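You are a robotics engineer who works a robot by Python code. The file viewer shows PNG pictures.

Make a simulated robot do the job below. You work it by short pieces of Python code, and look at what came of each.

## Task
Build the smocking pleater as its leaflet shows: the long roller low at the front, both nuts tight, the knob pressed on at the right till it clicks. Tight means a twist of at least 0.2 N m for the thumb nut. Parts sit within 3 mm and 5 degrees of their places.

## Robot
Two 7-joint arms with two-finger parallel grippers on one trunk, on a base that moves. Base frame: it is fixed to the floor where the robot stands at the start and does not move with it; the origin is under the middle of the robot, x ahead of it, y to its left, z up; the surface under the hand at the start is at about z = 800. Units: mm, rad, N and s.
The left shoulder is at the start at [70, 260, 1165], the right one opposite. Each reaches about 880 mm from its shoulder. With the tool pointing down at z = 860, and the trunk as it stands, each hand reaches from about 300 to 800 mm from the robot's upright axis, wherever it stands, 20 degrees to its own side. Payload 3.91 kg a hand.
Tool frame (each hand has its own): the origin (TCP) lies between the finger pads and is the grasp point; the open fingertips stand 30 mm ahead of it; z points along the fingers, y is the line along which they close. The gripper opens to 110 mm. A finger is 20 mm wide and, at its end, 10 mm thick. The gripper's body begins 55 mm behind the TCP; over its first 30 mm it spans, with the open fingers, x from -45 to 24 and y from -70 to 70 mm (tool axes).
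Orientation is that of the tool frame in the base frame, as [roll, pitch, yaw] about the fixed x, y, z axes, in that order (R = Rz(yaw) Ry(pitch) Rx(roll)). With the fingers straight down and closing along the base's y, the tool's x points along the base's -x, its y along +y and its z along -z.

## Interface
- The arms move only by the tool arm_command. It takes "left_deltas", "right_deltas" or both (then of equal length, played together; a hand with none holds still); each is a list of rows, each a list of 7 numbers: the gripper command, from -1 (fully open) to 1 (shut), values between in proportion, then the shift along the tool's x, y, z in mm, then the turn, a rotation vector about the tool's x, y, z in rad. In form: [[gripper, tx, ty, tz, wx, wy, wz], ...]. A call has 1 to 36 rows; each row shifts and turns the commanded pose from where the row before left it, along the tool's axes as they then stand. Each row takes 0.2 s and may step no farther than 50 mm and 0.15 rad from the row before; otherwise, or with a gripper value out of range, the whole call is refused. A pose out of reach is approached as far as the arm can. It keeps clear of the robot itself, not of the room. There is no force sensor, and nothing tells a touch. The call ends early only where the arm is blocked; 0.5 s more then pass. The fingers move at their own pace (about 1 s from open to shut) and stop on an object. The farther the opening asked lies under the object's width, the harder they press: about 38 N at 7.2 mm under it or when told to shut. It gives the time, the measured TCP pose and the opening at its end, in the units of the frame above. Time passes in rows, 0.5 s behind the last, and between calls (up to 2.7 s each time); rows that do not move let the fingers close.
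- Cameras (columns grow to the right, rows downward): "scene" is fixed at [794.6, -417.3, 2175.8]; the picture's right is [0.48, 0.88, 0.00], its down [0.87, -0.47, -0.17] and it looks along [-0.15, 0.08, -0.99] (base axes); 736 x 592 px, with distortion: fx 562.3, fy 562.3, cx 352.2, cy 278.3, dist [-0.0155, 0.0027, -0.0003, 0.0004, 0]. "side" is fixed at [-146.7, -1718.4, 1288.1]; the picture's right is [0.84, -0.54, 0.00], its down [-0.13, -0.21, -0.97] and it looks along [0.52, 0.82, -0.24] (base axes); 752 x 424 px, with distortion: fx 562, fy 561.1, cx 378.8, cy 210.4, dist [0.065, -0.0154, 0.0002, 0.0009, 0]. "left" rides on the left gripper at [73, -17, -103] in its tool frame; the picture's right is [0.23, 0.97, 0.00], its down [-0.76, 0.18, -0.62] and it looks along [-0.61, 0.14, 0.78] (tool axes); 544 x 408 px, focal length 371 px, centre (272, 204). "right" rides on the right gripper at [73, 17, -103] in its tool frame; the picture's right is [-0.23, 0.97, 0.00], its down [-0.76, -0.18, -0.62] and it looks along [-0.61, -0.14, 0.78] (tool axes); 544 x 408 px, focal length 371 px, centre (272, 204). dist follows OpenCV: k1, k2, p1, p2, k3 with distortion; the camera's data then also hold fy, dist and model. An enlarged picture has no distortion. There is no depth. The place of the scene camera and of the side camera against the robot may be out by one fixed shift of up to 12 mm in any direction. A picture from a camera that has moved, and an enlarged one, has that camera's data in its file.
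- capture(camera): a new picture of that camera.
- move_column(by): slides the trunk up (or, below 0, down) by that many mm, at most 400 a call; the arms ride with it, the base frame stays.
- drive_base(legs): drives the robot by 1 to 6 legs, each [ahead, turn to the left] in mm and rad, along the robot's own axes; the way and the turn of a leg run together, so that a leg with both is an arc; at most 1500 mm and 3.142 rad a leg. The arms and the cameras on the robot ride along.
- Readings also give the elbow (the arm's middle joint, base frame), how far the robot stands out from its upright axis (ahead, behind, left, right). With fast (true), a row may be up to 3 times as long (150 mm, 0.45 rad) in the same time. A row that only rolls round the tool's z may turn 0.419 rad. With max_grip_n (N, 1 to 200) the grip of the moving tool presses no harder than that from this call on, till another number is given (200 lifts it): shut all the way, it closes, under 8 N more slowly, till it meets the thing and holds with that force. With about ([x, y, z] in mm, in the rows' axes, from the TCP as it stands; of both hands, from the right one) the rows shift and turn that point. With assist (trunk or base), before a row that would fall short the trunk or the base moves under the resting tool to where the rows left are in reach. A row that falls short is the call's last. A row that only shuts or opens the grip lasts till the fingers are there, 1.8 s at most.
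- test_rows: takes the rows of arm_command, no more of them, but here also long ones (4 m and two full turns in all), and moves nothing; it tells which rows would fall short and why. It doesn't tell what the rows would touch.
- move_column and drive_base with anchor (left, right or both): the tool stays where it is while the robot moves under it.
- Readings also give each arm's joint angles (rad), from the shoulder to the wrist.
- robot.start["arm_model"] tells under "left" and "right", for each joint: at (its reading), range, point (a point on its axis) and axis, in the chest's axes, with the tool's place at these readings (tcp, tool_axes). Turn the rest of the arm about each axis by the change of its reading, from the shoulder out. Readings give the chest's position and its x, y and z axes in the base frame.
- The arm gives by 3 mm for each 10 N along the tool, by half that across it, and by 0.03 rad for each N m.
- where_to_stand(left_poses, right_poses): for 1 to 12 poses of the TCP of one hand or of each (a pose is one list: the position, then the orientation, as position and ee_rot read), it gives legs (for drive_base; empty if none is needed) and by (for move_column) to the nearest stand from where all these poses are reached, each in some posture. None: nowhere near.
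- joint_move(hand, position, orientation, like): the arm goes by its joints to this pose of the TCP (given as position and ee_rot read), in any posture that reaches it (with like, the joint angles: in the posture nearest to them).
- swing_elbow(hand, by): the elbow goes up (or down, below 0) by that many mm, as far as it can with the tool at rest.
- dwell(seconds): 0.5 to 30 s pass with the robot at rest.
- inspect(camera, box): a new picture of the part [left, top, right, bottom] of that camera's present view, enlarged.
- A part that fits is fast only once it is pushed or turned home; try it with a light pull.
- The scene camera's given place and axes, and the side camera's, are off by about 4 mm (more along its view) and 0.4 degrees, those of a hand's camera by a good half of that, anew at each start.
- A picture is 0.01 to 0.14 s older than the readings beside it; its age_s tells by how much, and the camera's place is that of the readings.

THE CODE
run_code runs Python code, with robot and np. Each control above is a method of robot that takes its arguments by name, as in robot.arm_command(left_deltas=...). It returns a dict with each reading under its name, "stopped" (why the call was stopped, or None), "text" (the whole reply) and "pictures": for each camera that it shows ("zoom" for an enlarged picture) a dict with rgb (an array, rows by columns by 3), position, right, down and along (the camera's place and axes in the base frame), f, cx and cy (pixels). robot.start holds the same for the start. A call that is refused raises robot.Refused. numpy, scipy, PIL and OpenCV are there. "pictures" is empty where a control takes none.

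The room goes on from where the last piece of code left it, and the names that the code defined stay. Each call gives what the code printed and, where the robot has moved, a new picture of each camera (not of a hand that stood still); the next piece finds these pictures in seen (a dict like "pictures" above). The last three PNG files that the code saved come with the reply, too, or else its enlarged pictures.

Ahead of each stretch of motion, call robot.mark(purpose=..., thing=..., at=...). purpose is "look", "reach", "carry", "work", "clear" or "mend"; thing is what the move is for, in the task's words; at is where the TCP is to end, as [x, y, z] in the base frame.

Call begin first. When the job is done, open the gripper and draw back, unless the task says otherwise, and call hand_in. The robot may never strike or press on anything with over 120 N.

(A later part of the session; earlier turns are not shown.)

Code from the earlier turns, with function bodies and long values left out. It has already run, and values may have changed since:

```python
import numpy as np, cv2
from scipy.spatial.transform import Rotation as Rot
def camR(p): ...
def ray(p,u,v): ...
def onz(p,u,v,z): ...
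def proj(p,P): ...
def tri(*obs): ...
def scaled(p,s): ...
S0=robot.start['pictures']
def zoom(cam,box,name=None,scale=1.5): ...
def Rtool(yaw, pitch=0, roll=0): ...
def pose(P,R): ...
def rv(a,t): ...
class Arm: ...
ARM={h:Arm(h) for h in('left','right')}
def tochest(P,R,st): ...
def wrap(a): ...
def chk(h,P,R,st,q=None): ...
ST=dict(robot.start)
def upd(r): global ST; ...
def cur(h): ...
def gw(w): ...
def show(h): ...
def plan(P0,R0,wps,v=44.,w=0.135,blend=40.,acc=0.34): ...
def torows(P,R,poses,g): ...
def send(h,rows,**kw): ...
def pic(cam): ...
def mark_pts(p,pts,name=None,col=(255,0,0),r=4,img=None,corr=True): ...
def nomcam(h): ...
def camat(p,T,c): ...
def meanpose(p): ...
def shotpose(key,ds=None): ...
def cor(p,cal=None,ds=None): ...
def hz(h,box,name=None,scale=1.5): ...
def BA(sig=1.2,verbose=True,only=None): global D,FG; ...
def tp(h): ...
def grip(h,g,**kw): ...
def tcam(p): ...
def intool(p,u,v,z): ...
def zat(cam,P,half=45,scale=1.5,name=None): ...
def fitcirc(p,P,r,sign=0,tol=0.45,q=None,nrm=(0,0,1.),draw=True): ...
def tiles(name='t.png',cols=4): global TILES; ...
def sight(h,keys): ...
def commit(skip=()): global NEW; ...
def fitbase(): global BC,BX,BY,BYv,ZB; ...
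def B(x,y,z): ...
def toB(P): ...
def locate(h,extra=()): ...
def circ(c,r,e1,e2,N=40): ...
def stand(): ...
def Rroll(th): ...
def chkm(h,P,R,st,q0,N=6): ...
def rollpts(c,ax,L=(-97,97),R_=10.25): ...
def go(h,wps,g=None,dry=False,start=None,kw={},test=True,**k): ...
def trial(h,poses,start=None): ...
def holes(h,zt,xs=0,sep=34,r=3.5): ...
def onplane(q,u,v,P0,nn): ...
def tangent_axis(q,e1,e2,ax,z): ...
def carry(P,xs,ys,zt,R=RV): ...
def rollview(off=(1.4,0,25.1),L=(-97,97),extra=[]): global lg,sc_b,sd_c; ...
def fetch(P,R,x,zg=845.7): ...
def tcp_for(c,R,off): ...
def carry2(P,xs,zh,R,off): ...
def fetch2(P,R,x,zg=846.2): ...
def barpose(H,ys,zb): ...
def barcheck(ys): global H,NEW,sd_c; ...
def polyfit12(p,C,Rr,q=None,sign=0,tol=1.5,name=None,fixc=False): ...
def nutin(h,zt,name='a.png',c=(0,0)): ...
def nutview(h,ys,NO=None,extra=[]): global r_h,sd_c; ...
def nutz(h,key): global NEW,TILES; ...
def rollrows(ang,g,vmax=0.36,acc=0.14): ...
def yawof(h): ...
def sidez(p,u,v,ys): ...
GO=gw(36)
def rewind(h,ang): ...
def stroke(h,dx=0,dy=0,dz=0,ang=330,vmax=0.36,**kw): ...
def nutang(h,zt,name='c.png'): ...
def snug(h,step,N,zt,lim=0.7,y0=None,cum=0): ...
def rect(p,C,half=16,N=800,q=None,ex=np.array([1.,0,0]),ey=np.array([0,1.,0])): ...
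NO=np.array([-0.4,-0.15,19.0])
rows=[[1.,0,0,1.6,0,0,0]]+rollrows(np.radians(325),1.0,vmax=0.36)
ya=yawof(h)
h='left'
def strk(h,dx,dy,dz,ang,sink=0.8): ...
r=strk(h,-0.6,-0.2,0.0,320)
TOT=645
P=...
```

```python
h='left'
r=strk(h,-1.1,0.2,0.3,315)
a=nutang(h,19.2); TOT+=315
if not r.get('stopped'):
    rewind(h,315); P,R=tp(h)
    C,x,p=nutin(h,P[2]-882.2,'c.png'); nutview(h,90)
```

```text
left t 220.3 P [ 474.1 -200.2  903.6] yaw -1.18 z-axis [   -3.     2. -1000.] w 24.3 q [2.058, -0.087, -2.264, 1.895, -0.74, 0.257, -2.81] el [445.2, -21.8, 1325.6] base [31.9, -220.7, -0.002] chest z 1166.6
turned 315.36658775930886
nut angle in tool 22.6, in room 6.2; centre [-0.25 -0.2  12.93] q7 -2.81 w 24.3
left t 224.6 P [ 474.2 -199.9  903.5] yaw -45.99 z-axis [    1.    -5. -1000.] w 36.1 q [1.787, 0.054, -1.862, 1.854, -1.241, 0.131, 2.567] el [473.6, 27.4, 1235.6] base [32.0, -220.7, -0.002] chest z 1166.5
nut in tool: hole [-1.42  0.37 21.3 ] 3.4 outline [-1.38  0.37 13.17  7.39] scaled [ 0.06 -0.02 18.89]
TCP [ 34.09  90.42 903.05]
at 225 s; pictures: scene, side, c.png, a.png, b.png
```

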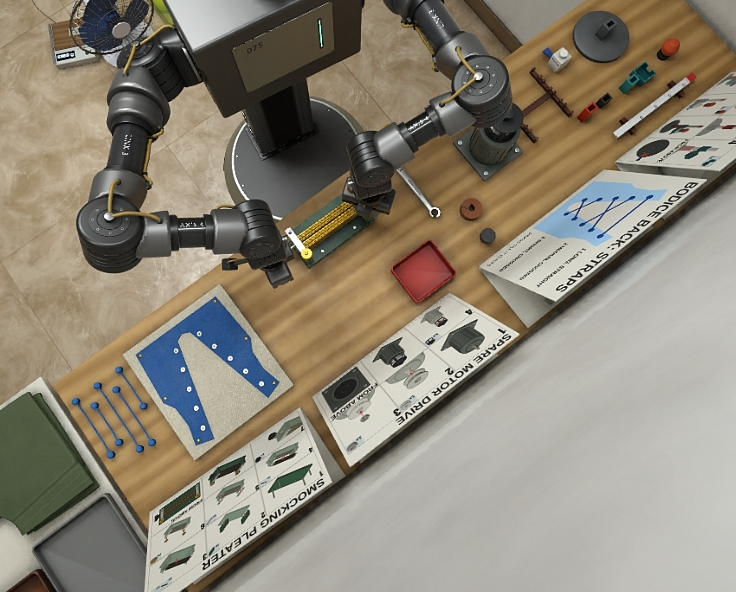

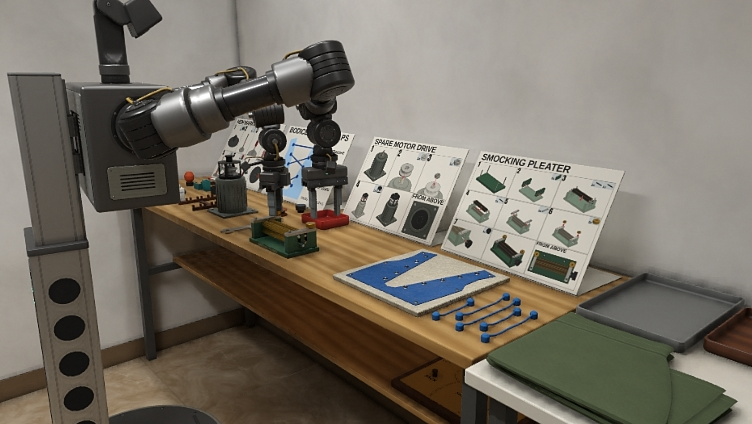

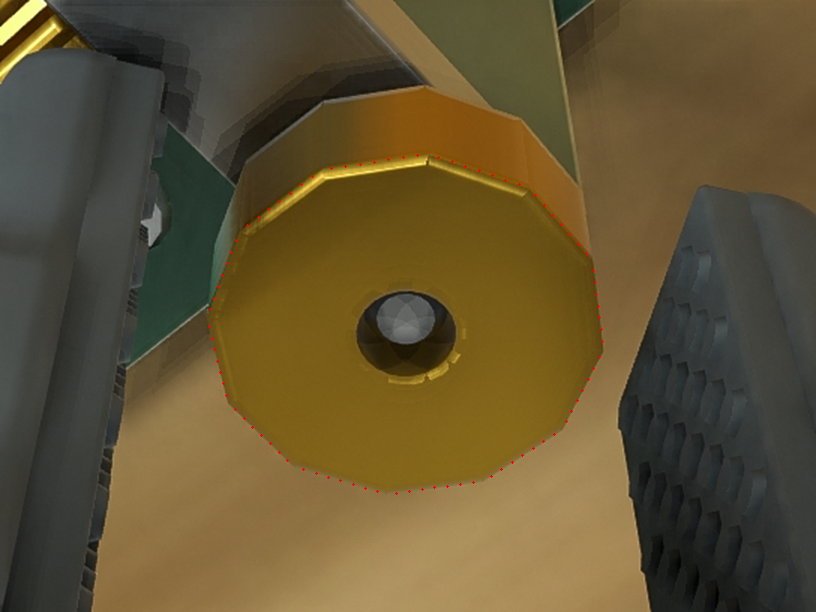

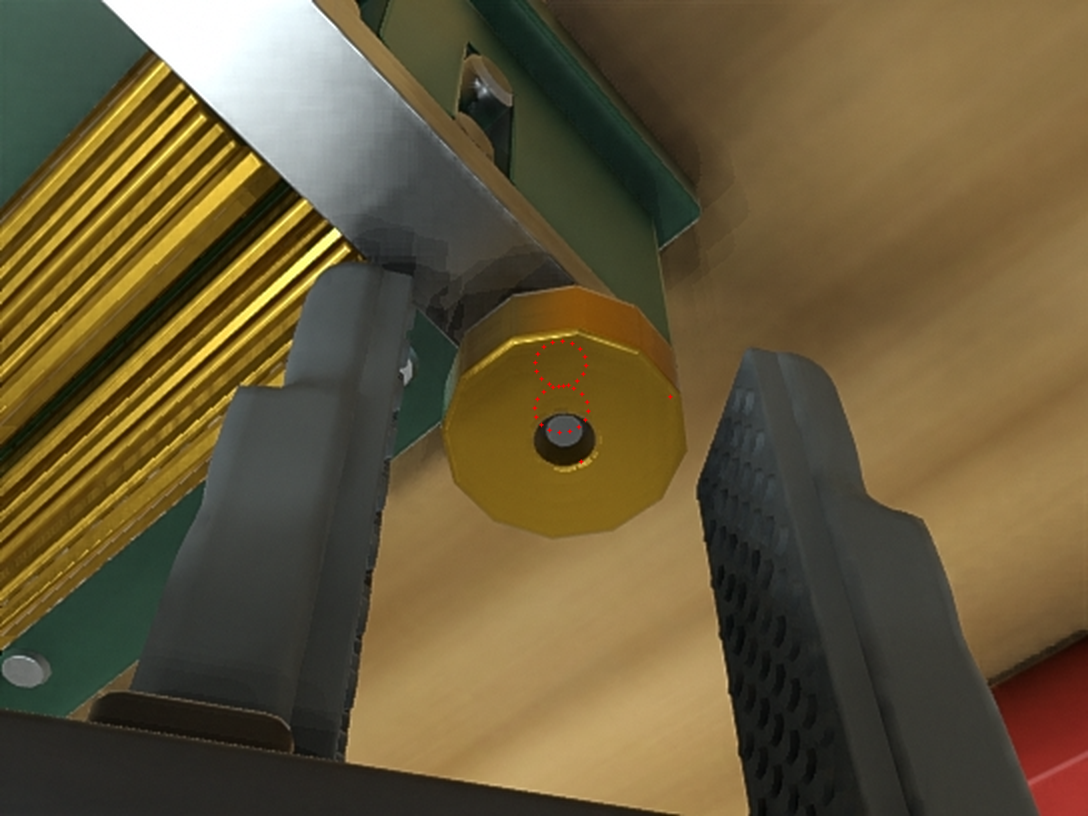

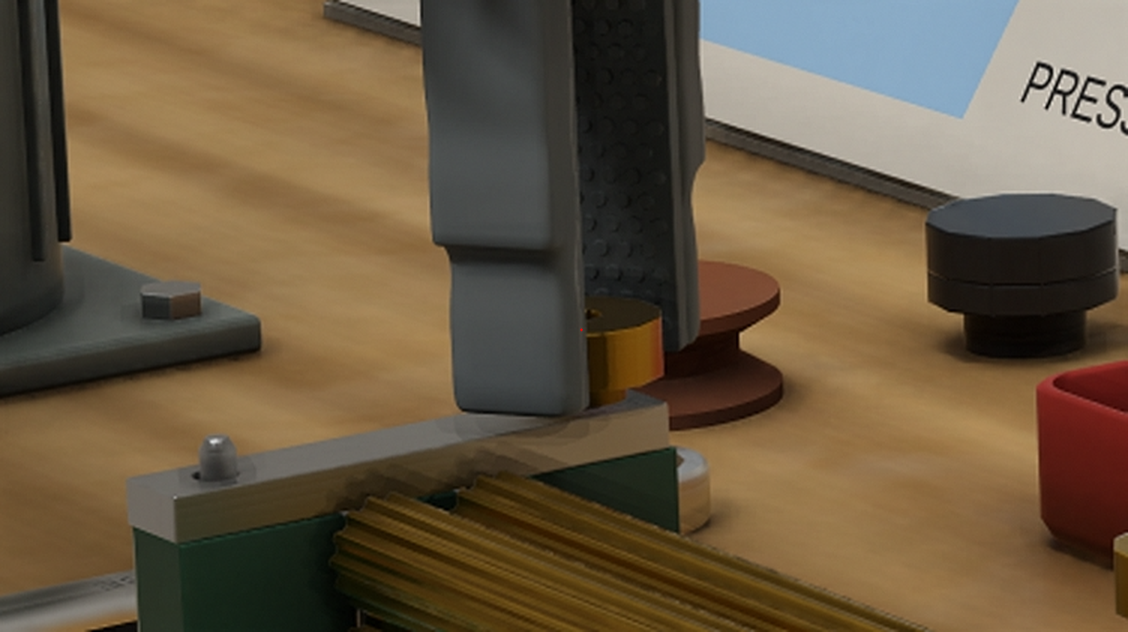

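```python
h='left'
r=strk(h,0,0,0,312,sink=0.5)
a=nutang(h,19.2); TOT+=312; nutview(h,90)
```

```text
left t 229.3 P [ 474. -201.  900.] yaw 2.15 z-axis [    1.    -2. -1000.] w 23.8 q [2.072, -0.096, -2.279, 1.902, -0.717, 0.257, -2.742] el [440.7, -23.0, 1327.7] base [32.0, -220.7, -0.002] chest z 1166.1
turned 311.8609278897071
nut angle in tool 7.5, in room 24.7; centre [-0.32 -0.15 12.59] q7 -2.742 w 23.8
TCP [ 33.71  89.81 900.42]
at 229 s; pictures: scene, left, side, c.png, a.png, b.png
```

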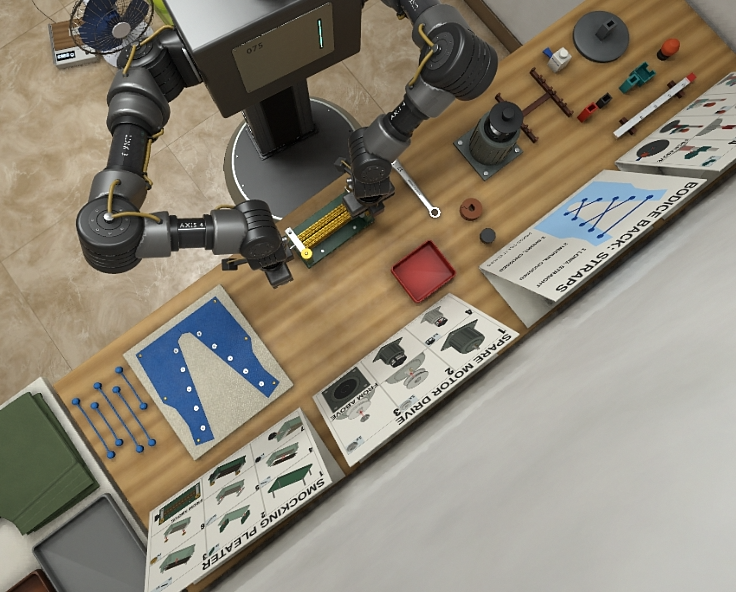

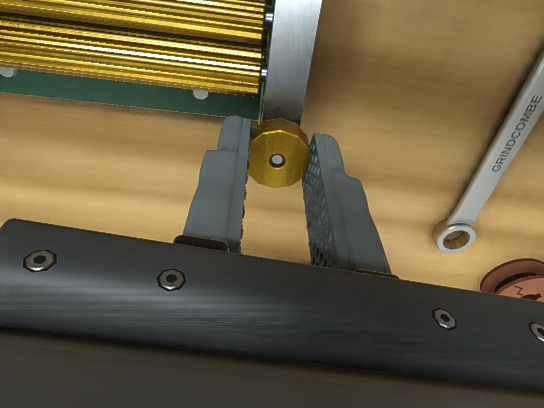

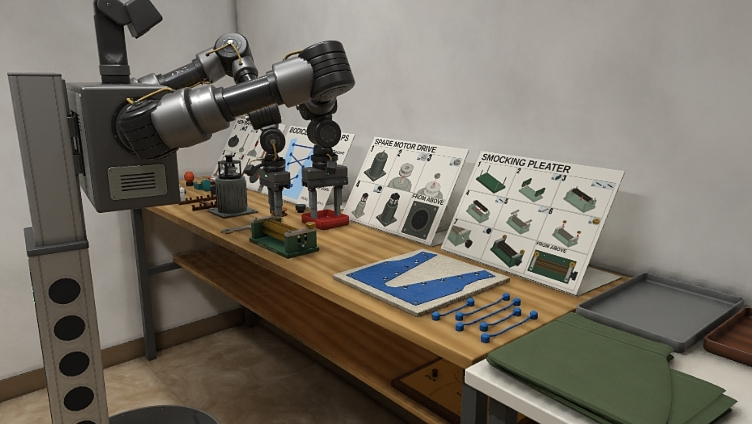

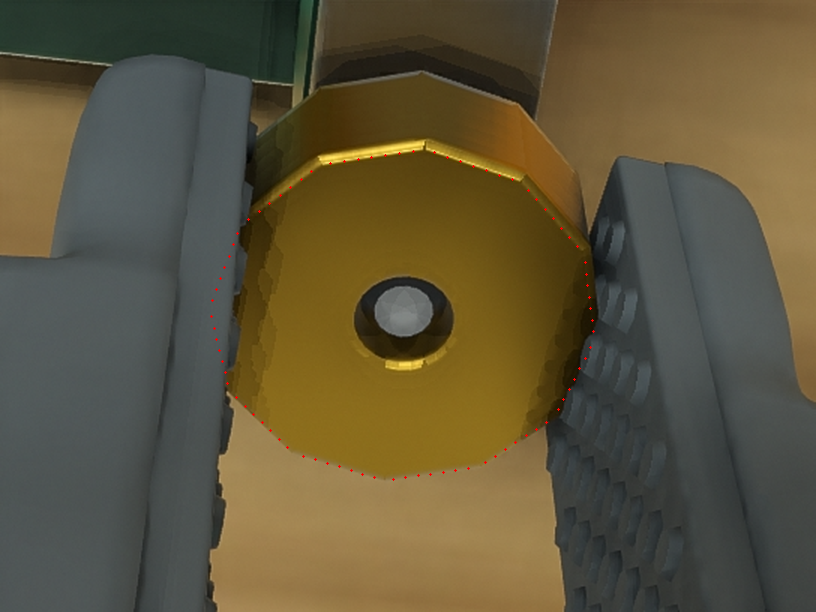

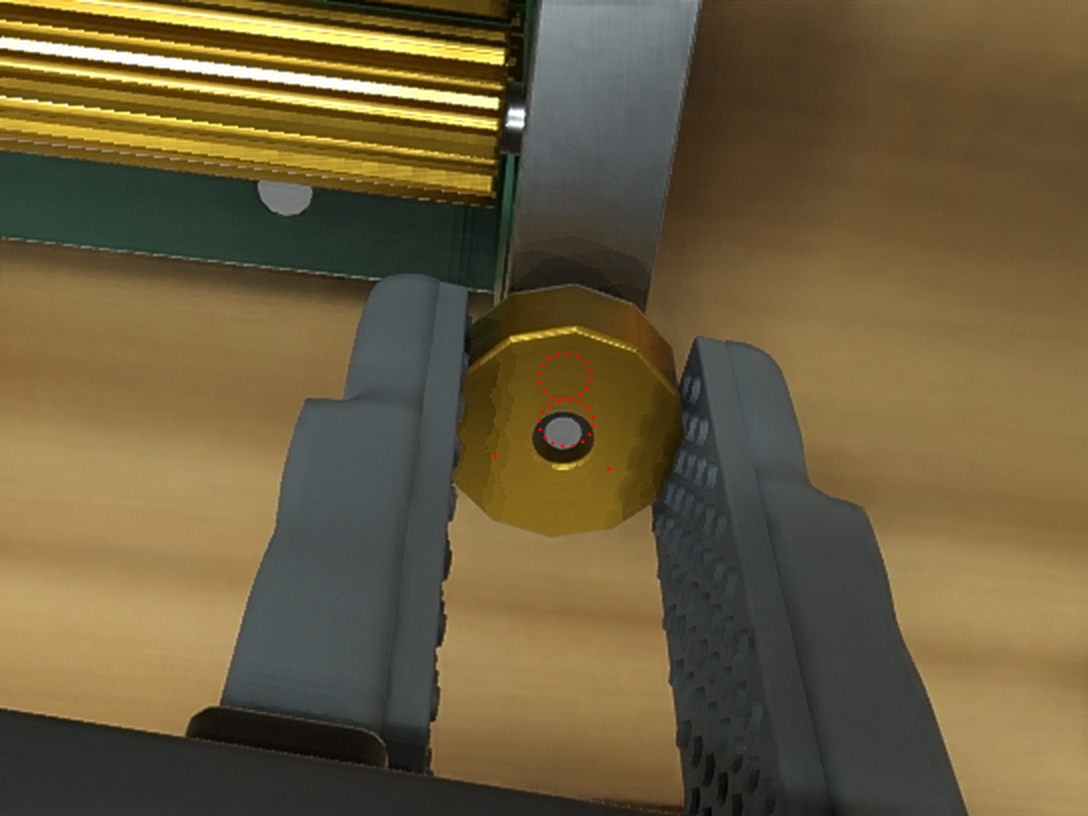

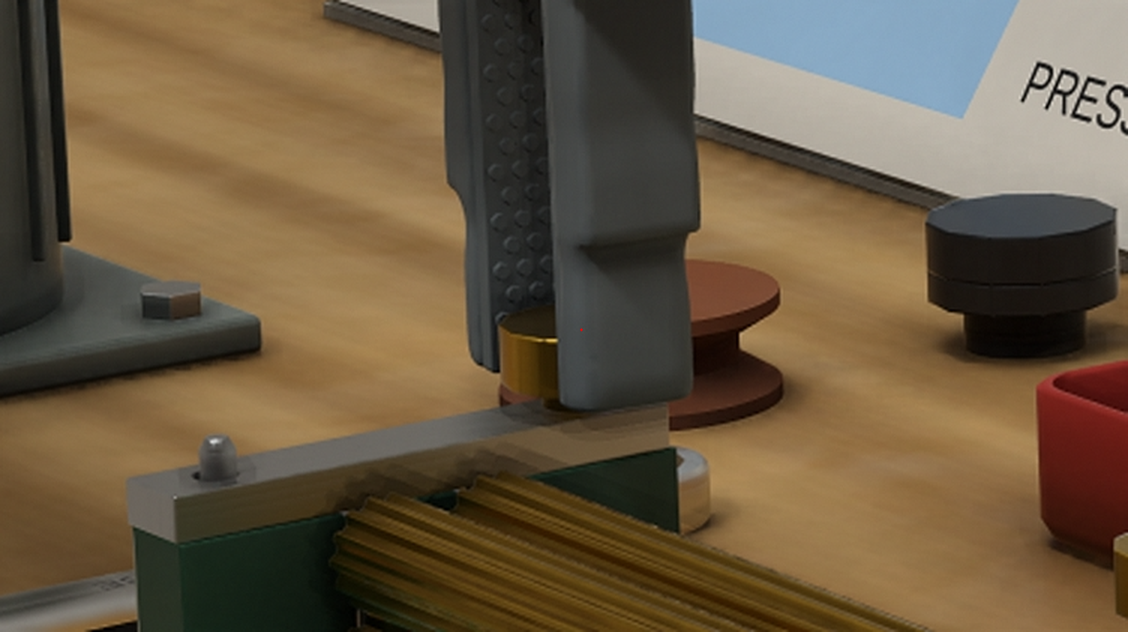

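```python
h='left'
rewind(h,270)
rows=[[1.,0,0,0,0,0,0]]+rollrows(np.radians(80),1.0,vmax=0.3)
y0=yawof(h); send(h,rows); show(h); print('lag',(yawof(h)-(y0-80)+180)%360-180); a=nutang(h,19.5)
y0,cum=snug(h,20,8,19.5,lim=0.85,y0=y0,cum=80)
show(h); nutview(h,90)
```

```text
left t 232.8 P [ 474.8 -199.6  902.1] yaw -88.04 z-axis [   -0.    -3. -1000.] w 36.2 q [1.813, 0.047, -1.897, 1.862, -1.199, 0.141, 1.845] el [473.3, 22.9, 1251.1] base [32.0, -220.7, -0.002] chest z 1166.4
left t 235.1 P [ 477.  -200.8  901.9] yaw -168.43 z-axis [   -2.    -5. -1000.] w 24.0 q [1.899, 0.014, -2.023, 1.871, -1.049, 0.187, 0.473] el [464.1, 9.7, 1275.5] base [32.0, -220.7, -0.002] chest z 1166.8
lag -0.38597865685451893
nut angle in tool 7.3, in room 4.2; centre [ 0.55 -0.39 12.22] q7 0.473 w 24.0
cum 100 lag deg 0.02 | nut angle in tool 7.1, in room 14.9; centre [ 0.58 -0.33 12.22] q7 0.136 w 24.0
cum 120 lag deg -0.09 | nut angle in tool 7.3, in room 24.5; centre [ 0.62 -0.3  12.24] q7 -0.199 w 24.0
cum 140 lag deg 0.03 | nut angle in tool 7.9, in room 4.1; centre [ 0.11 -0.33 12.48] q7 -0.536 w 24.0
cum 160 lag deg 0.03 | nut angle in tool 7.2, in room 14.8; centre [ 0.13 -0.29 12.48] q7 -0.869 w 24.0
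cum 180 lag deg 0.21 | nut angle in tool 6.8, in room 25.4; centre [ 0.14 -0.21 12.48] q7 -1.208 w 24.0
cum 200 lag deg 0.73 | nut angle in tool 5.8, in room 6.9; centre [ 0.79 -0.36 12.84] q7 -1.534 w 24.0
cum 220 lag deg 0.84 | nut angle in tool 29.5, in room 23.3; centre [ 1.63 -0.25 12.47] q7 -1.876 w 25.1
cum 240 lag deg 0.10 | nut angle in tool 8.2, in room 23.8; centre [ 1.18 -0.47 12.48] q7 -2.246 w 25.7
left t 240.4 P [ 475.5 -202.8  902.7] yaw 32.06 z-axis [   -2.    -3. -1000.] w 25.7 q [2.035, -0.065, -2.224, 1.894, -0.791, 0.246, -2.246] el [446.3, -13.6, 1319.2] base [32.0, -220.7, -0.002] chest z 1164.9
TCP [ 34.88  88.96 903.51]
at 240 s; pictures: scene, left, side, c.png, a.png, b.png
```

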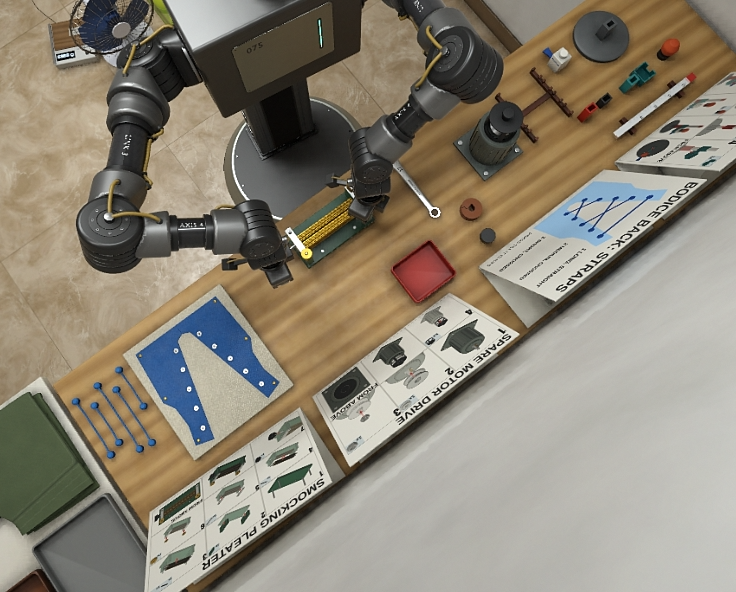

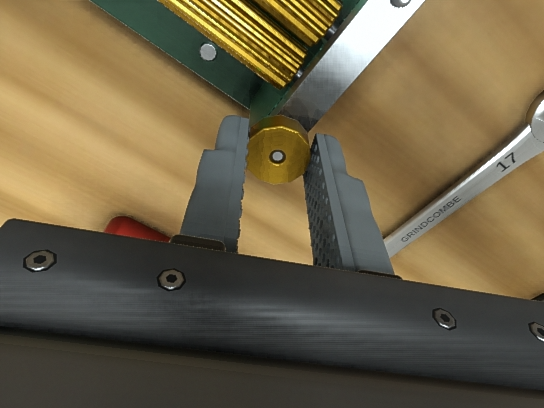

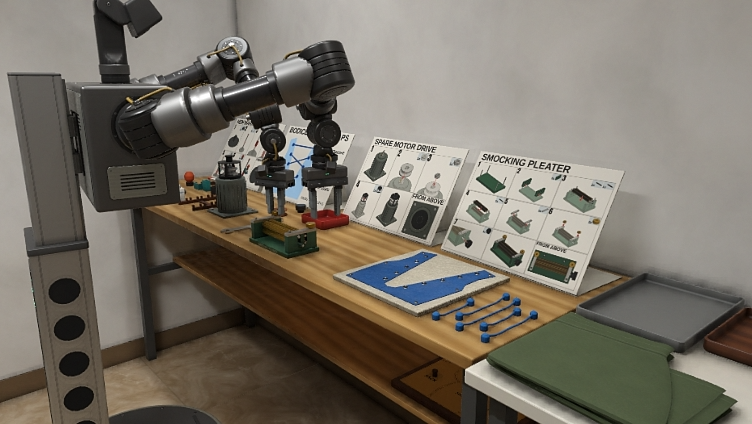

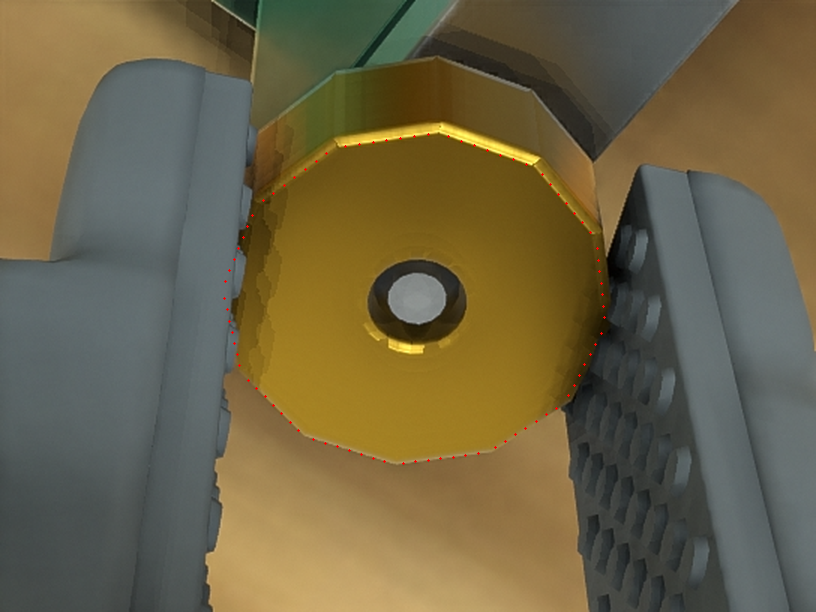

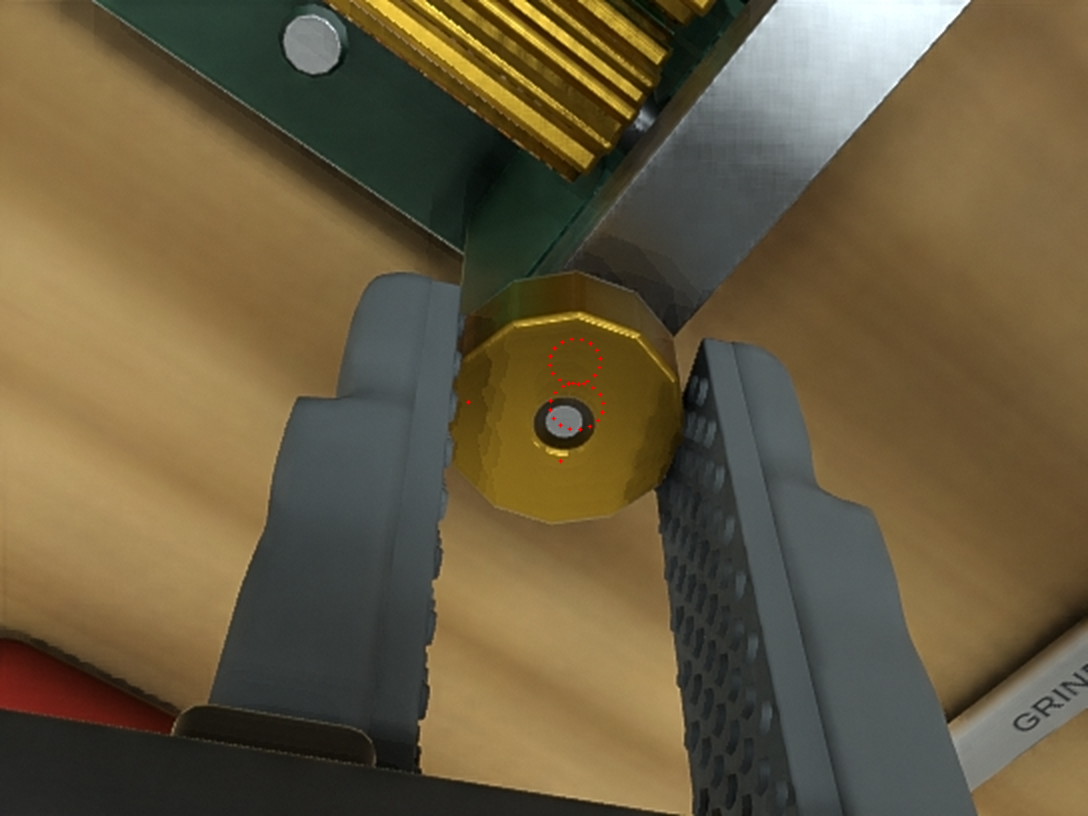

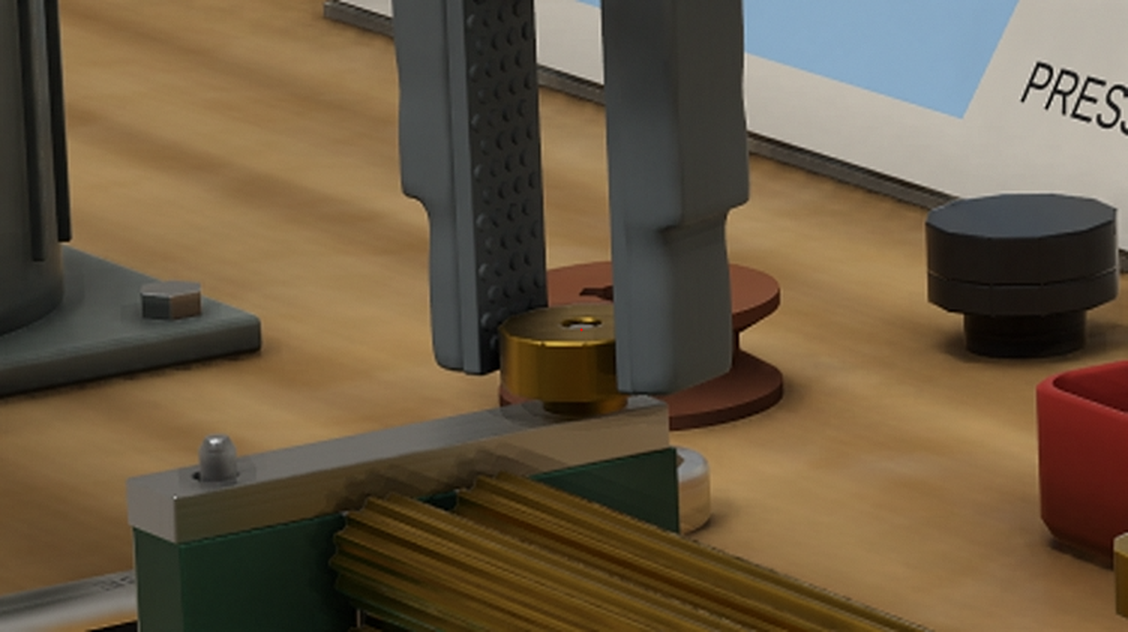

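```python
KH=np.array([665.1,37.4,817.6])   # centre of the knob's head
def pickpose(yaw,th,zt=20): 
    R=Rtool(yaw,th); return KH-R@[0,0,zt],R
def presspose(y,th,zt=20,z=832.4,x=-10.5):
    R=Rtool(8.25-90,th-90); return B(x,y,z)-R@[0,0,zt],R
qR=np.array(ST['right_joint angles']); print(ARM['right'].lim, stand())
for hd in (0,0.15,0.3,0.45):
    st=list(stand()); st[2]=hd
    for yaw in (20,45,70):
        P,R=pickpose(yaw,30); q,ep,er,el=chk('right',P,R,st,qR.copy()); print('hd',hd,'pick yaw',yaw,q.round(2),round(ep,1),round(er,3),el.round())
    P,R=presspose(-140,30); q,ep,er,el=chk('right',P,R,st,qR.copy()); print('   press',q.round(2),round(ep,1),round(er,3),el.round())
pp=lambda PR:[float(x) for x in np.r_[PR[0],Rot.from_matrix(PR[1]).as_euler('xyz')]]
print(robot.where_to_stand(right_poses=[pp(pickpose(45,30)),pp(presspose(-150,30)),pp(presspose(-115,30))])['text'])
```

```text
[[-1.15  2.97]
 [-0.4   2.57]
 [-2.57  2.57]
 [ 0.03  2.51]
 [-1.47  1.47]
 [-2.01  2.01]
 [-3.    3.  ]] (32.0, -220.7, -0.002, 1164.9)
hd 0 pick yaw 20 [ 1.12 -0.38 -0.93  0.66 -1.06 -1.08  1.77] 104.5 0.173 [ 418. -317. 1034.]
hd 0 pick yaw 45 [ 1.25 -0.38 -1.29  0.62 -0.95 -0.51  1.47] 48.4 0.028 [ 427. -312. 1067.]
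hd 0 pick yaw 70 [ 1.54 -0.38 -2.23  0.79 -0.54  0.44  1.87] 75.5 0.135 [ 443. -317. 1137.]
   press [ 1.02  1.05 -1.37  1.81 -0.78  0.57 -2.51] 0.0 0.0 [ 289. -793. 1057.]
hd 0.15 pick yaw 20 [ 1.07 -0.38 -0.85  0.7  -0.68 -1.17  1.39] 1.1 0.003 [ 422. -260. 1017.]
hd 0.15 pick yaw 45 [ 1.49 -0.34 -1.94  0.73 -0.82 -0.05  2.08] 0.0 0.0 [ 458. -264. 1126.]
hd 0.15 pick yaw 70 [ 1.48 -0.31 -1.97  0.63 -0.74  0.25  1.62] 0.0 0.0 [ 464. -274. 1121.]
   press [ 1.02  1.28 -1.52  1.93 -0.56  0.57 -2.46] 0.0 0.0 [ 310. -800. 1095.]
hd 0.3 pick yaw 20 [ 1.53 -0.24 -1.94  0.89 -1.03 -0.28  2.68] 0.0 0.0 [ 485. -230. 1138.]
hd 0.3 pick yaw 45 [ 1.52 -0.08 -1.91  1.06 -0.85 -0.21  2.23] 0.0 0.0 [ 516. -282. 1137.]
hd 0.3 pick yaw 70 [ 1.51 -0.01 -1.9   1.   -0.74  0.04  1.74] 0.0 0.0 [ 525. -304. 1133.]
   press [ 1.62  1.48 -2.34  2.02 -0.28  0.58 -2.44] 0.0 0.0 [ 343. -789. 1146.]
hd 0.45 pick yaw 20 [ 1.56 -0.01 -1.94  1.17 -1.08 -0.38  2.85] 0.0 0.0 [ 534. -231. 1149.]
hd 0.45 pick yaw 45 [ 1.55  0.15 -1.91  1.3  -0.87 -0.31  2.35] 0.0 0.0 [ 561. -285. 1146.]
hd 0.45 pick yaw 70 [ 1.53  0.23 -1.89  1.26 -0.74 -0.08  1.84] 0.0 0.0 [ 571. -315. 1140.]
   press [ 1.82  1.79 -2.45  2.06 -0.48  0.58 -2.56] 0.0 0.0 [ 322. -785. 1127.]
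legs: [[0.0, 0.524]]
by: 0.0
at 240 s; pictures: scene, side
```

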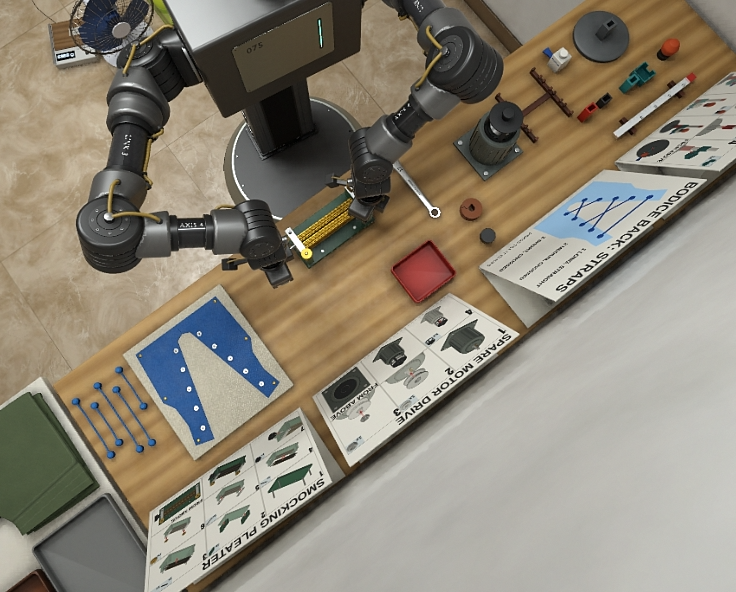

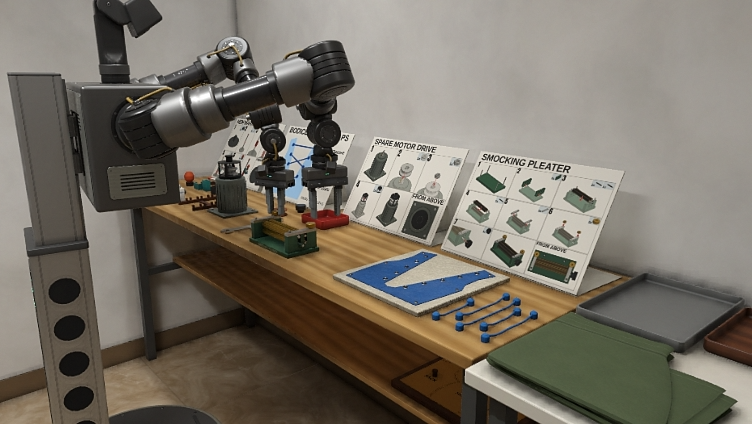

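```python
def pick2(hd,th,zt=20):   # fingertips lean th degrees along heading hd, camera on the upper side
    R=Rtool(hd+180,-th); return KH-R@[0,0,zt],R
def press2(y,th,zt=20,z=832.4,x=-10.5):
    R=Rtool(8.25+90,90-th); return B(x,y,z)-R@[0,0,zt],R
a_=pick2(45,45)[1].T@[0,0,-1]; print(a_, press2(-130,45)[1]@a_, BYv)
for hdg in (0,0.15,0.3):
  st=list(stand()); st[2]=hdg
  for th in (45,50,55):
    for hd in (35,45,55,65):
        P,R=pick2(hd,th); q,ep,er,el=chkm('right',P,R,st,np.array([1.5,-0.2,-1.9,1.0,-0.8,0,-1.]),N=3); print('base',hdg,'th',th,'hd',hd,q.round(2),round(ep,1),round(er,3),el.round())
  P,R=press2(-140,45); q,ep,er,el=chk('right',P,R,st,qR.copy()); print('   press',q.round(2),round(ep,1),round(er,3),el.round())
sc=cor(S0['scene'])
for uv in [(220,287),(292,385),(195,455),(123,355)]: print(onz(sc,*uv,810), toB(onz(sc,*uv,810)))
```

```text
[-0.71  0.    0.71] [-0.14  0.99  0.  ] [-0.14  0.99  0.  ]
base 0 th 45 hd 35 [ 1.19 -0.38 -1.46  0.78 -0.6  -0.66 -1.55] 0.0 0.0 [ 418. -311. 1041.]
base 0 th 45 hd 45 [ 1.38 -0.38 -1.9   0.81 -0.54 -0.27 -1.21] 0.0 0.0 [ 434. -313. 1092.]
base 0 th 45 hd 55 [ 1.42 -0.36 -2.    0.8  -0.45 -0.08 -1.28] 0.0 0.0 [ 440. -320. 1101.]
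base 0 th 45 hd 65 [ 1.41 -0.36 -2.02  0.72 -0.4   0.12 -1.43] 0.0 0.0 [ 440. -321. 1097.]
base 0 th 50 hd 35 [ 1.34 -0.38 -1.86  0.88 -0.51 -0.53 -1.13] 0.0 0.0 [ 430. -312. 1077.]
base 0 th 50 hd 45 [ 1.4  -0.35 -2.    0.91 -0.4  -0.33 -1.14] 0.0 0.0 [ 441. -325. 1093.]
base 0 th 50 hd 55 [ 1.4  -0.31 -2.    0.89 -0.34 -0.16 -1.3 ] 0.0 0.0 [ 446. -338. 1091.]
base 0 th 50 hd 65 [ 1.39 -0.3  -2.01  0.81 -0.3   0.05 -1.45] 0.0 0.0 [ 446. -341. 1088.]
base 0 th 55 hd 35 [ 1.37 -0.38 -2.02  0.95 -0.39 -0.56 -1.01] 0.0 0.0 [ 434. -315. 1085.]
base 0 th 55 hd 45 [ 1.37 -0.31 -2.02  0.98 -0.28 -0.41 -1.18] 0.0 0.0 [ 444. -338. 1083.]
base 0 th 55 hd 55 [ 1.37 -0.27 -2.01  0.95 -0.22 -0.22 -1.34] 0.0 0.0 [ 449. -353. 1079.]
base 0 th 55 hd 65 [ 1.36 -0.26 -2.01  0.86 -0.19  0.01 -1.48] 0.0 0.0 [ 449. -357. 1075.]
   press [ 1.54  0.99 -2.    1.95 -0.58  0.38  0.84] 0.0 0.0 [ 331. -783. 1145.]
base 0.15 th 45 hd 35 [ 1.45 -0.23 -1.95  1.06 -0.65 -0.51 -0.84] 0.0 0.0 [ 477. -301. 1111.]
base 0.15 th 45 hd 45 [ 1.46 -0.17 -1.96  1.09 -0.54 -0.39 -1.02] 0.0 0.0 [ 487. -323. 1112.]
base 0.15 th 45 hd 55 [ 1.46 -0.12 -1.97  1.09 -0.45 -0.25 -1.2 ] 0.0 0.0 [ 493. -338. 1111.]
base 0.15 th 45 hd 65 [ 1.46 -0.1  -1.99  1.04 -0.4  -0.07 -1.36] 0.0 0.0 [ 495. -346. 1110.]
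base 0.15 th 50 hd 35 [ 1.43 -0.2  -1.97  1.12 -0.55 -0.61 -0.87] 0.0 0.0 [ 481. -312. 1103.]
base 0.15 th 50 hd 45 [ 1.44 -0.13 -1.98  1.16 -0.42 -0.49 -1.06] 0.0 0.0 [ 491. -336. 1103.]
base 0.15 th 50 hd 55 [ 1.43 -0.08 -1.99  1.15 -0.34 -0.32 -1.24] 0.0 0.0 [ 496. -353. 1101.]
base 0.15 th 50 hd 65 [ 1.43 -0.06 -1.99  1.09 -0.28 -0.12 -1.39] 0.0 0.0 [ 499. -362. 1098.]
base 0.15 th 55 hd 35 [ 1.41 -0.17 -2.01  1.18 -0.43 -0.71 -0.91] 0.0 0.0 [ 483. -321. 1094.]
base 0.15 th 55 hd 45 [ 1.41 -0.1  -2.01  1.21 -0.29 -0.56 -1.11] 0.0 0.0 [ 493. -347. 1093.]
base 0.15 th 55 hd 55 [ 1.4  -0.05 -2.01  1.19 -0.21 -0.38 -1.29] 0.0 0.0 [ 498. -366. 1089.]
base 0.15 th 55 hd 65 [ 1.39 -0.02 -2.    1.13 -0.17 -0.16 -1.44] 0.0 0.0 [ 500. -376. 1085.]
   press [ 1.56  1.23 -2.06  2.07 -0.57  0.33  0.82] 0.0 0.0 [ 342. -788. 1149.]
base 0.3 th 45 hd 35 [ 1.47 -0.02 -1.93  1.27 -0.71 -0.63 -0.73] 0.0 0.0 [ 523. -302. 1118.]
base 0.3 th 45 hd 45 [ 1.48  0.05 -1.95  1.31 -0.57 -0.53 -0.94] 0.0 0.0 [ 532. -326. 1119.]
base 0.3 th 45 hd 55 [ 1.48  0.1  -1.96  1.31 -0.46 -0.39 -1.13] 0.0 0.0 [ 538. -345. 1118.]
base 0.3 th 45 hd 65 [ 1.48  0.13 -1.97  1.27 -0.39 -0.21 -1.31] 0.0 0.0 [ 541. -357. 1117.]
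base 0.3 th 50 hd 35 [ 1.46  0.   -1.96  1.33 -0.61 -0.74 -0.76] 0.0 0.0 [ 525. -311. 1110.]
base 0.3 th 50 hd 45 [ 1.46  0.08 -1.98  1.37 -0.45 -0.62 -0.99] 0.0 0.0 [ 534. -338. 1110.]
base 0.3 th 50 hd 55 [ 1.45  0.13 -1.98  1.36 -0.34 -0.46 -1.19] 0.0 0.0 [ 540. -359. 1108.]
base 0.3 th 50 hd 65 [ 1.45  0.17 -1.98  1.32 -0.27 -0.27 -1.36] 0.0 0.0 [ 542. -371. 1105.]
base 0.3 th 55 hd 35 [ 1.44  0.02 -2.    1.37 -0.48 -0.83 -0.82] 0.0 0.0 [ 526. -318. 1102.]
base 0.3 th 55 hd 45 [ 1.43  0.1  -2.02  1.4  -0.3  -0.7  -1.06] 0.0 0.0 [ 536. -347. 1100.]
base 0.3 th 55 hd 55 [ 1.42  0.16 -2.01  1.39 -0.19 -0.51 -1.26] 0.0 0.0 [ 540. -369. 1096.]
base 0.3 th 55 hd 65 [ 1.41  0.2  -2.    1.34 -0.14 -0.3  -1.42] 0.0 0.0 [ 542. -383. 1092.]
   press [ 1.61  1.48 -2.13  2.15 -0.58  0.3   0.77] 0.0 0.0 [ 345. -788. 1151.]
[ 455.69 -603.22  810.  ] [ -42.57 -305.31  810.  ]
[ 750.94 -559.31  810.  ] [ 255.92 -304.24  810.  ]
[ 783.58 -834.63  810.  ] [ 248.7  -581.39  810.  ]
[ 490.53 -883.68  810.  ] [ -48.35 -587.86  810.  ]
at 240 s; pictures: none, as the robot has not moved
```

```python
h='left'
P,R=cur(h); T=np.array([355.,40,965])
go(h,[(P+[0,0,35],R),(T,Rtool(55))],g=gw(60),start=(P,R),dry=True)
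robot.mark(purpose='clear',thing='left thumb nut',at=[float(x) for x in T])
send(h,[[GO,0,0,0,0,0,0]])
go(h,[(P+[0,0,35],R),(T,Rtool(55))],g=gw(60),start=(P,R))
zoom('side',[240,205,330,256],'a.png'); zoom('scene',[270,175,393,274],'b.png')
for th,hd in((45,55),(47,55),(50,55),(47,60)):
    Pk,Rk=pick2(hd,th)
    print(th,hd,trial('right',[(np.array([560,-280,960.]),Rtool(160,-15)),(Pk+[-15,-20,60],Rk),(Pk,Rk)]))
```

```text
10 rows left hand would fall short: row 8, 9 (row 8: joint 4 at its end (1 is at the shoulder); short by 33.0 mm and 0.052 rad; the last pose is in reach with the trunk moved by -150.0 mm; with assist the robot looks for a place from which the rows are in reach)
Traceback (most recent call last):
  File "code104", line 6, in <module>
    go(h,[(P+[0,0,35],R),(T,Rtool(55))],g=gw(60),start=(P,R))
    ~~^^^^^^^^^^^^^^^^^^^^^^^^^^^^^^^^^^^^^^^^^^^^^^^^^^^^^^^
  File "code33", line 8, in go
    if 'every row is in reach' not in t: raise RuntimeError(t)
                                         ^^^^^^^^^^^^^^^^^^^^^
RuntimeError: left hand would fall short: row 8, 9 (row 8: joint 4 at its end (1 is at the shoulder); short by 33.0 mm and 0.052 rad; the last pose is in reach with the trunk moved by -150.0 mm; with assist the robot looks for a place from which the rows are in reach)
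at 241 s; pictures: scene, left, side
```

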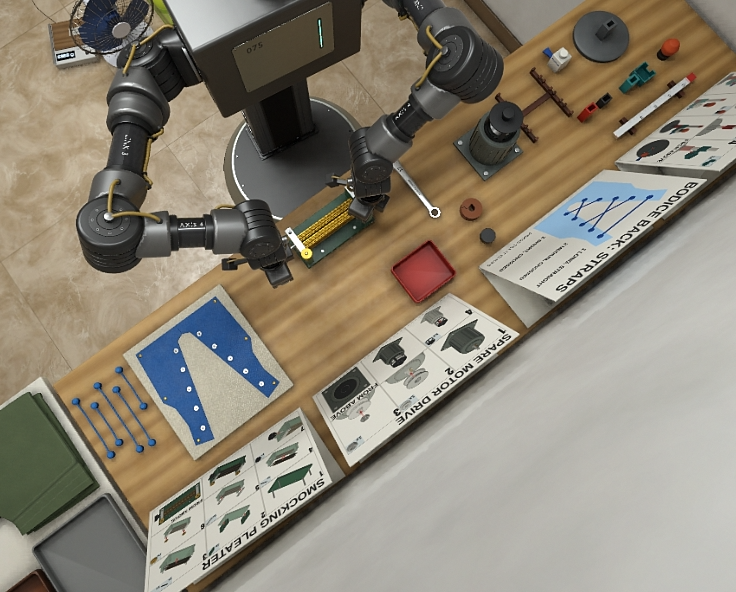

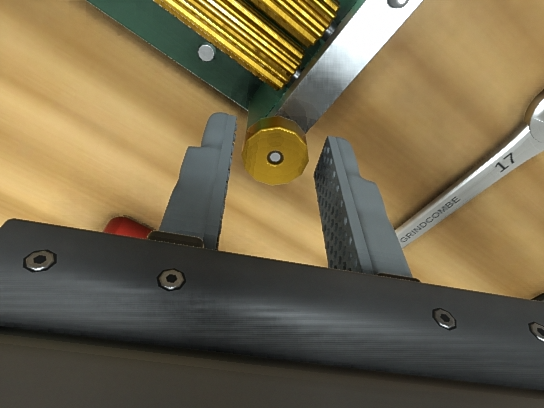

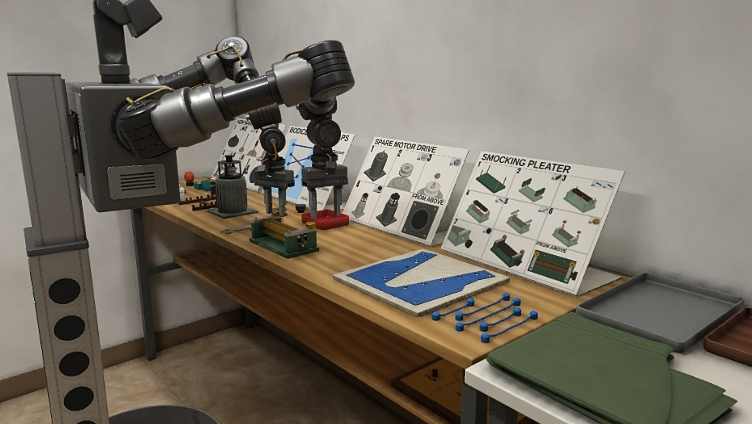

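```python
h='left'
P,R=cur(h); T=np.array([400.,30,942])
robot.mark(purpose='clear',thing='left thumb nut',at=[float(x) for x in T])
go(h,[(P+[0,0,35],R),(T,Rtool(55))],g=gw(50),start=(P,R))
zoom('side',[240,205,330,256],'a.png'); zoom('scene',[270,175,393,274],'b.png')
for th,hd in((45,55),(47,55),(50,55),(47,60)):
    Pk,Rk=pick2(hd,th)
    print(th,hd,trial('right',[(np.array([560,-280,960.]),Rtool(160,-15)),(Pk+[-15,-20,60],Rk),(Pk,Rk)]))
```

```text
left t 243.8 P [400.2  28.6 942. ] yaw 54.92 z-axis [    3.    -2. -1000.] w 49.5 q [2.126, 0.621, -2.197, 2.47, -1.056, 0.068, -2.021] el [385.9, 236.6, 1318.8] base [32.0, -220.7, -0.002] chest z 1166.8
  off by [ 0.2 -1.4  0. ] [-2.1 -2.9 -1.3] rows 10
45 55 every row is in reach
47 55 every row is in reach
50 55 every row is in reach
47 60 every row is in reach
at 244 s; pictures: scene, left, side, a.png, b.png
```

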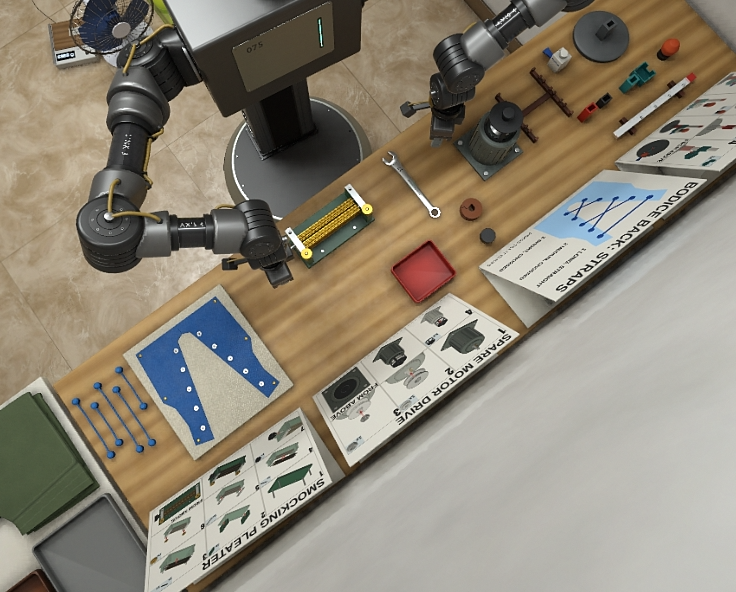

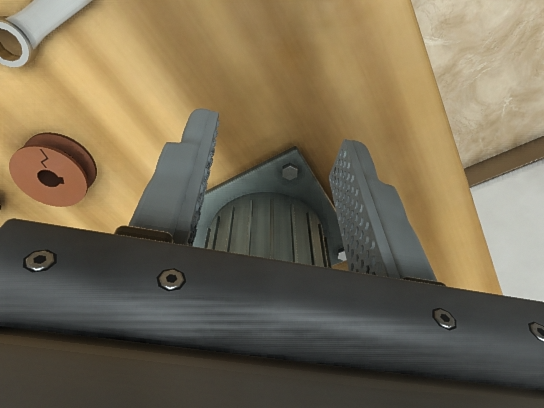

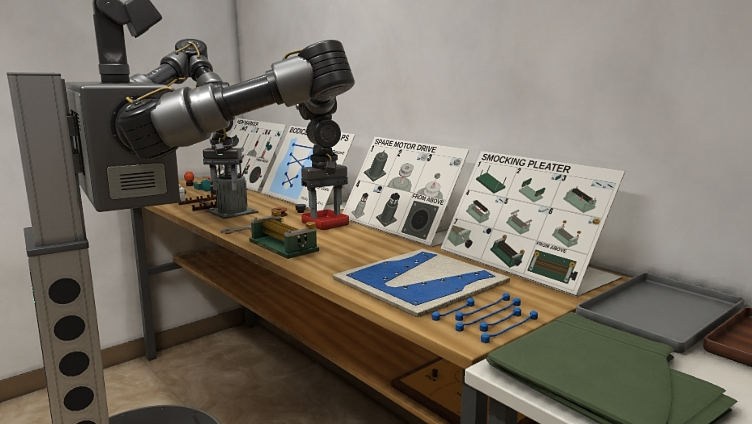

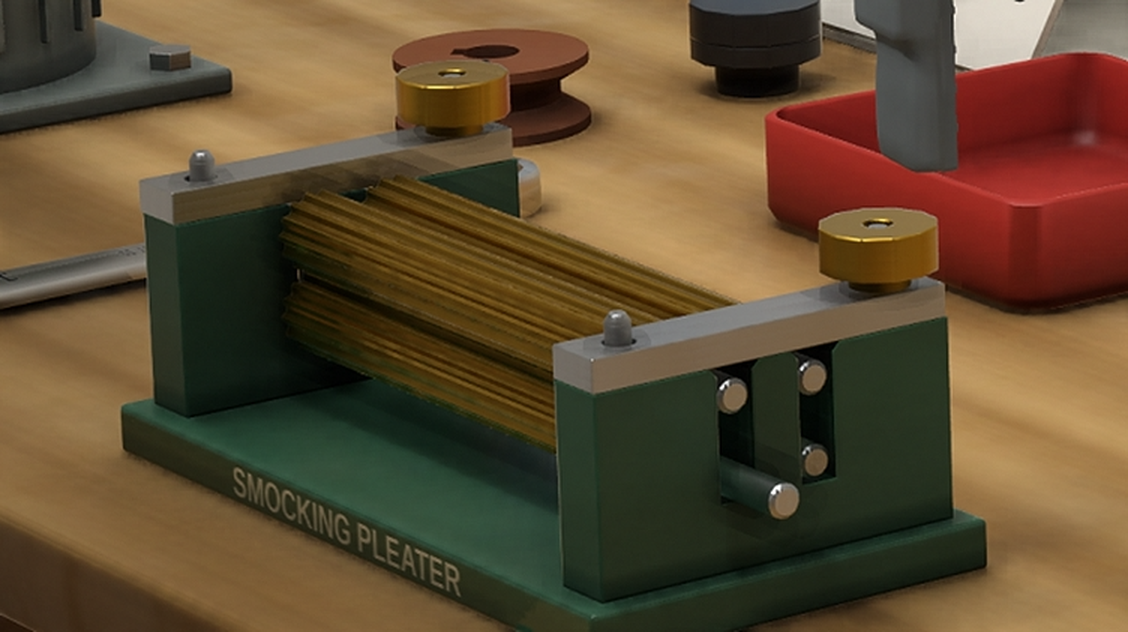

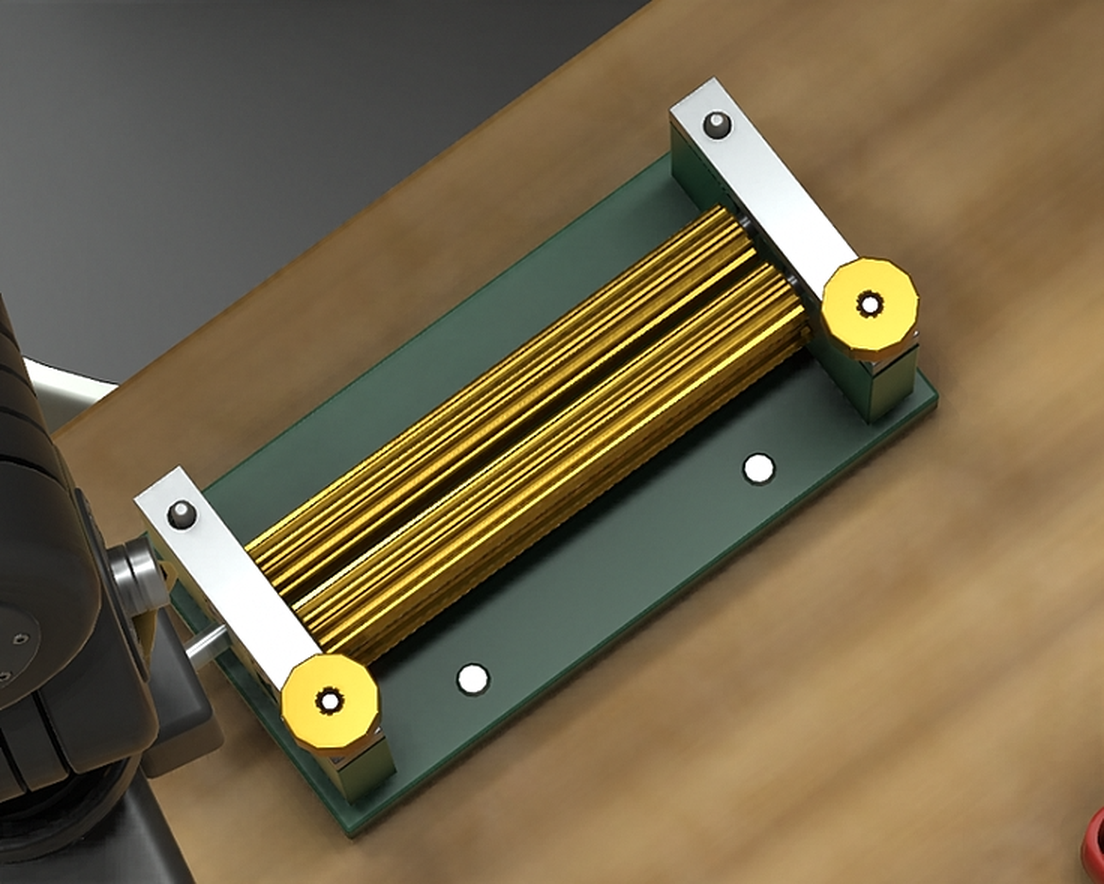

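```python
KT=np.array([665.1,37.4,825.5])
p=zat('scene',KT,half=20,name='a.png',scale=1); x=polyfit12(p,KT,17.8,tol=1.8,name='a.png'); print(x)
p2=zat('side',KT-[0,0,12],half=20,scale=1)
mark_pts(p2,circ(KT,18.3,np.array([1.,0,0]),np.array([0,1.,0]),36)+circ(KT-[0,0,16],18.3,np.array([1.,0,0]),np.array([0,1.,0]),36)+circ(KT-[0,0,26],11.5,np.array([1.,0,0]),np.array([0,1.,0]),36),'b.png',r=1)
zoom('side',[440,215,600,295],'c.png');
```

```text
[665.19  37.61  18.17   0.62]
at 244 s; pictures: a.png, b.png, c.png
```

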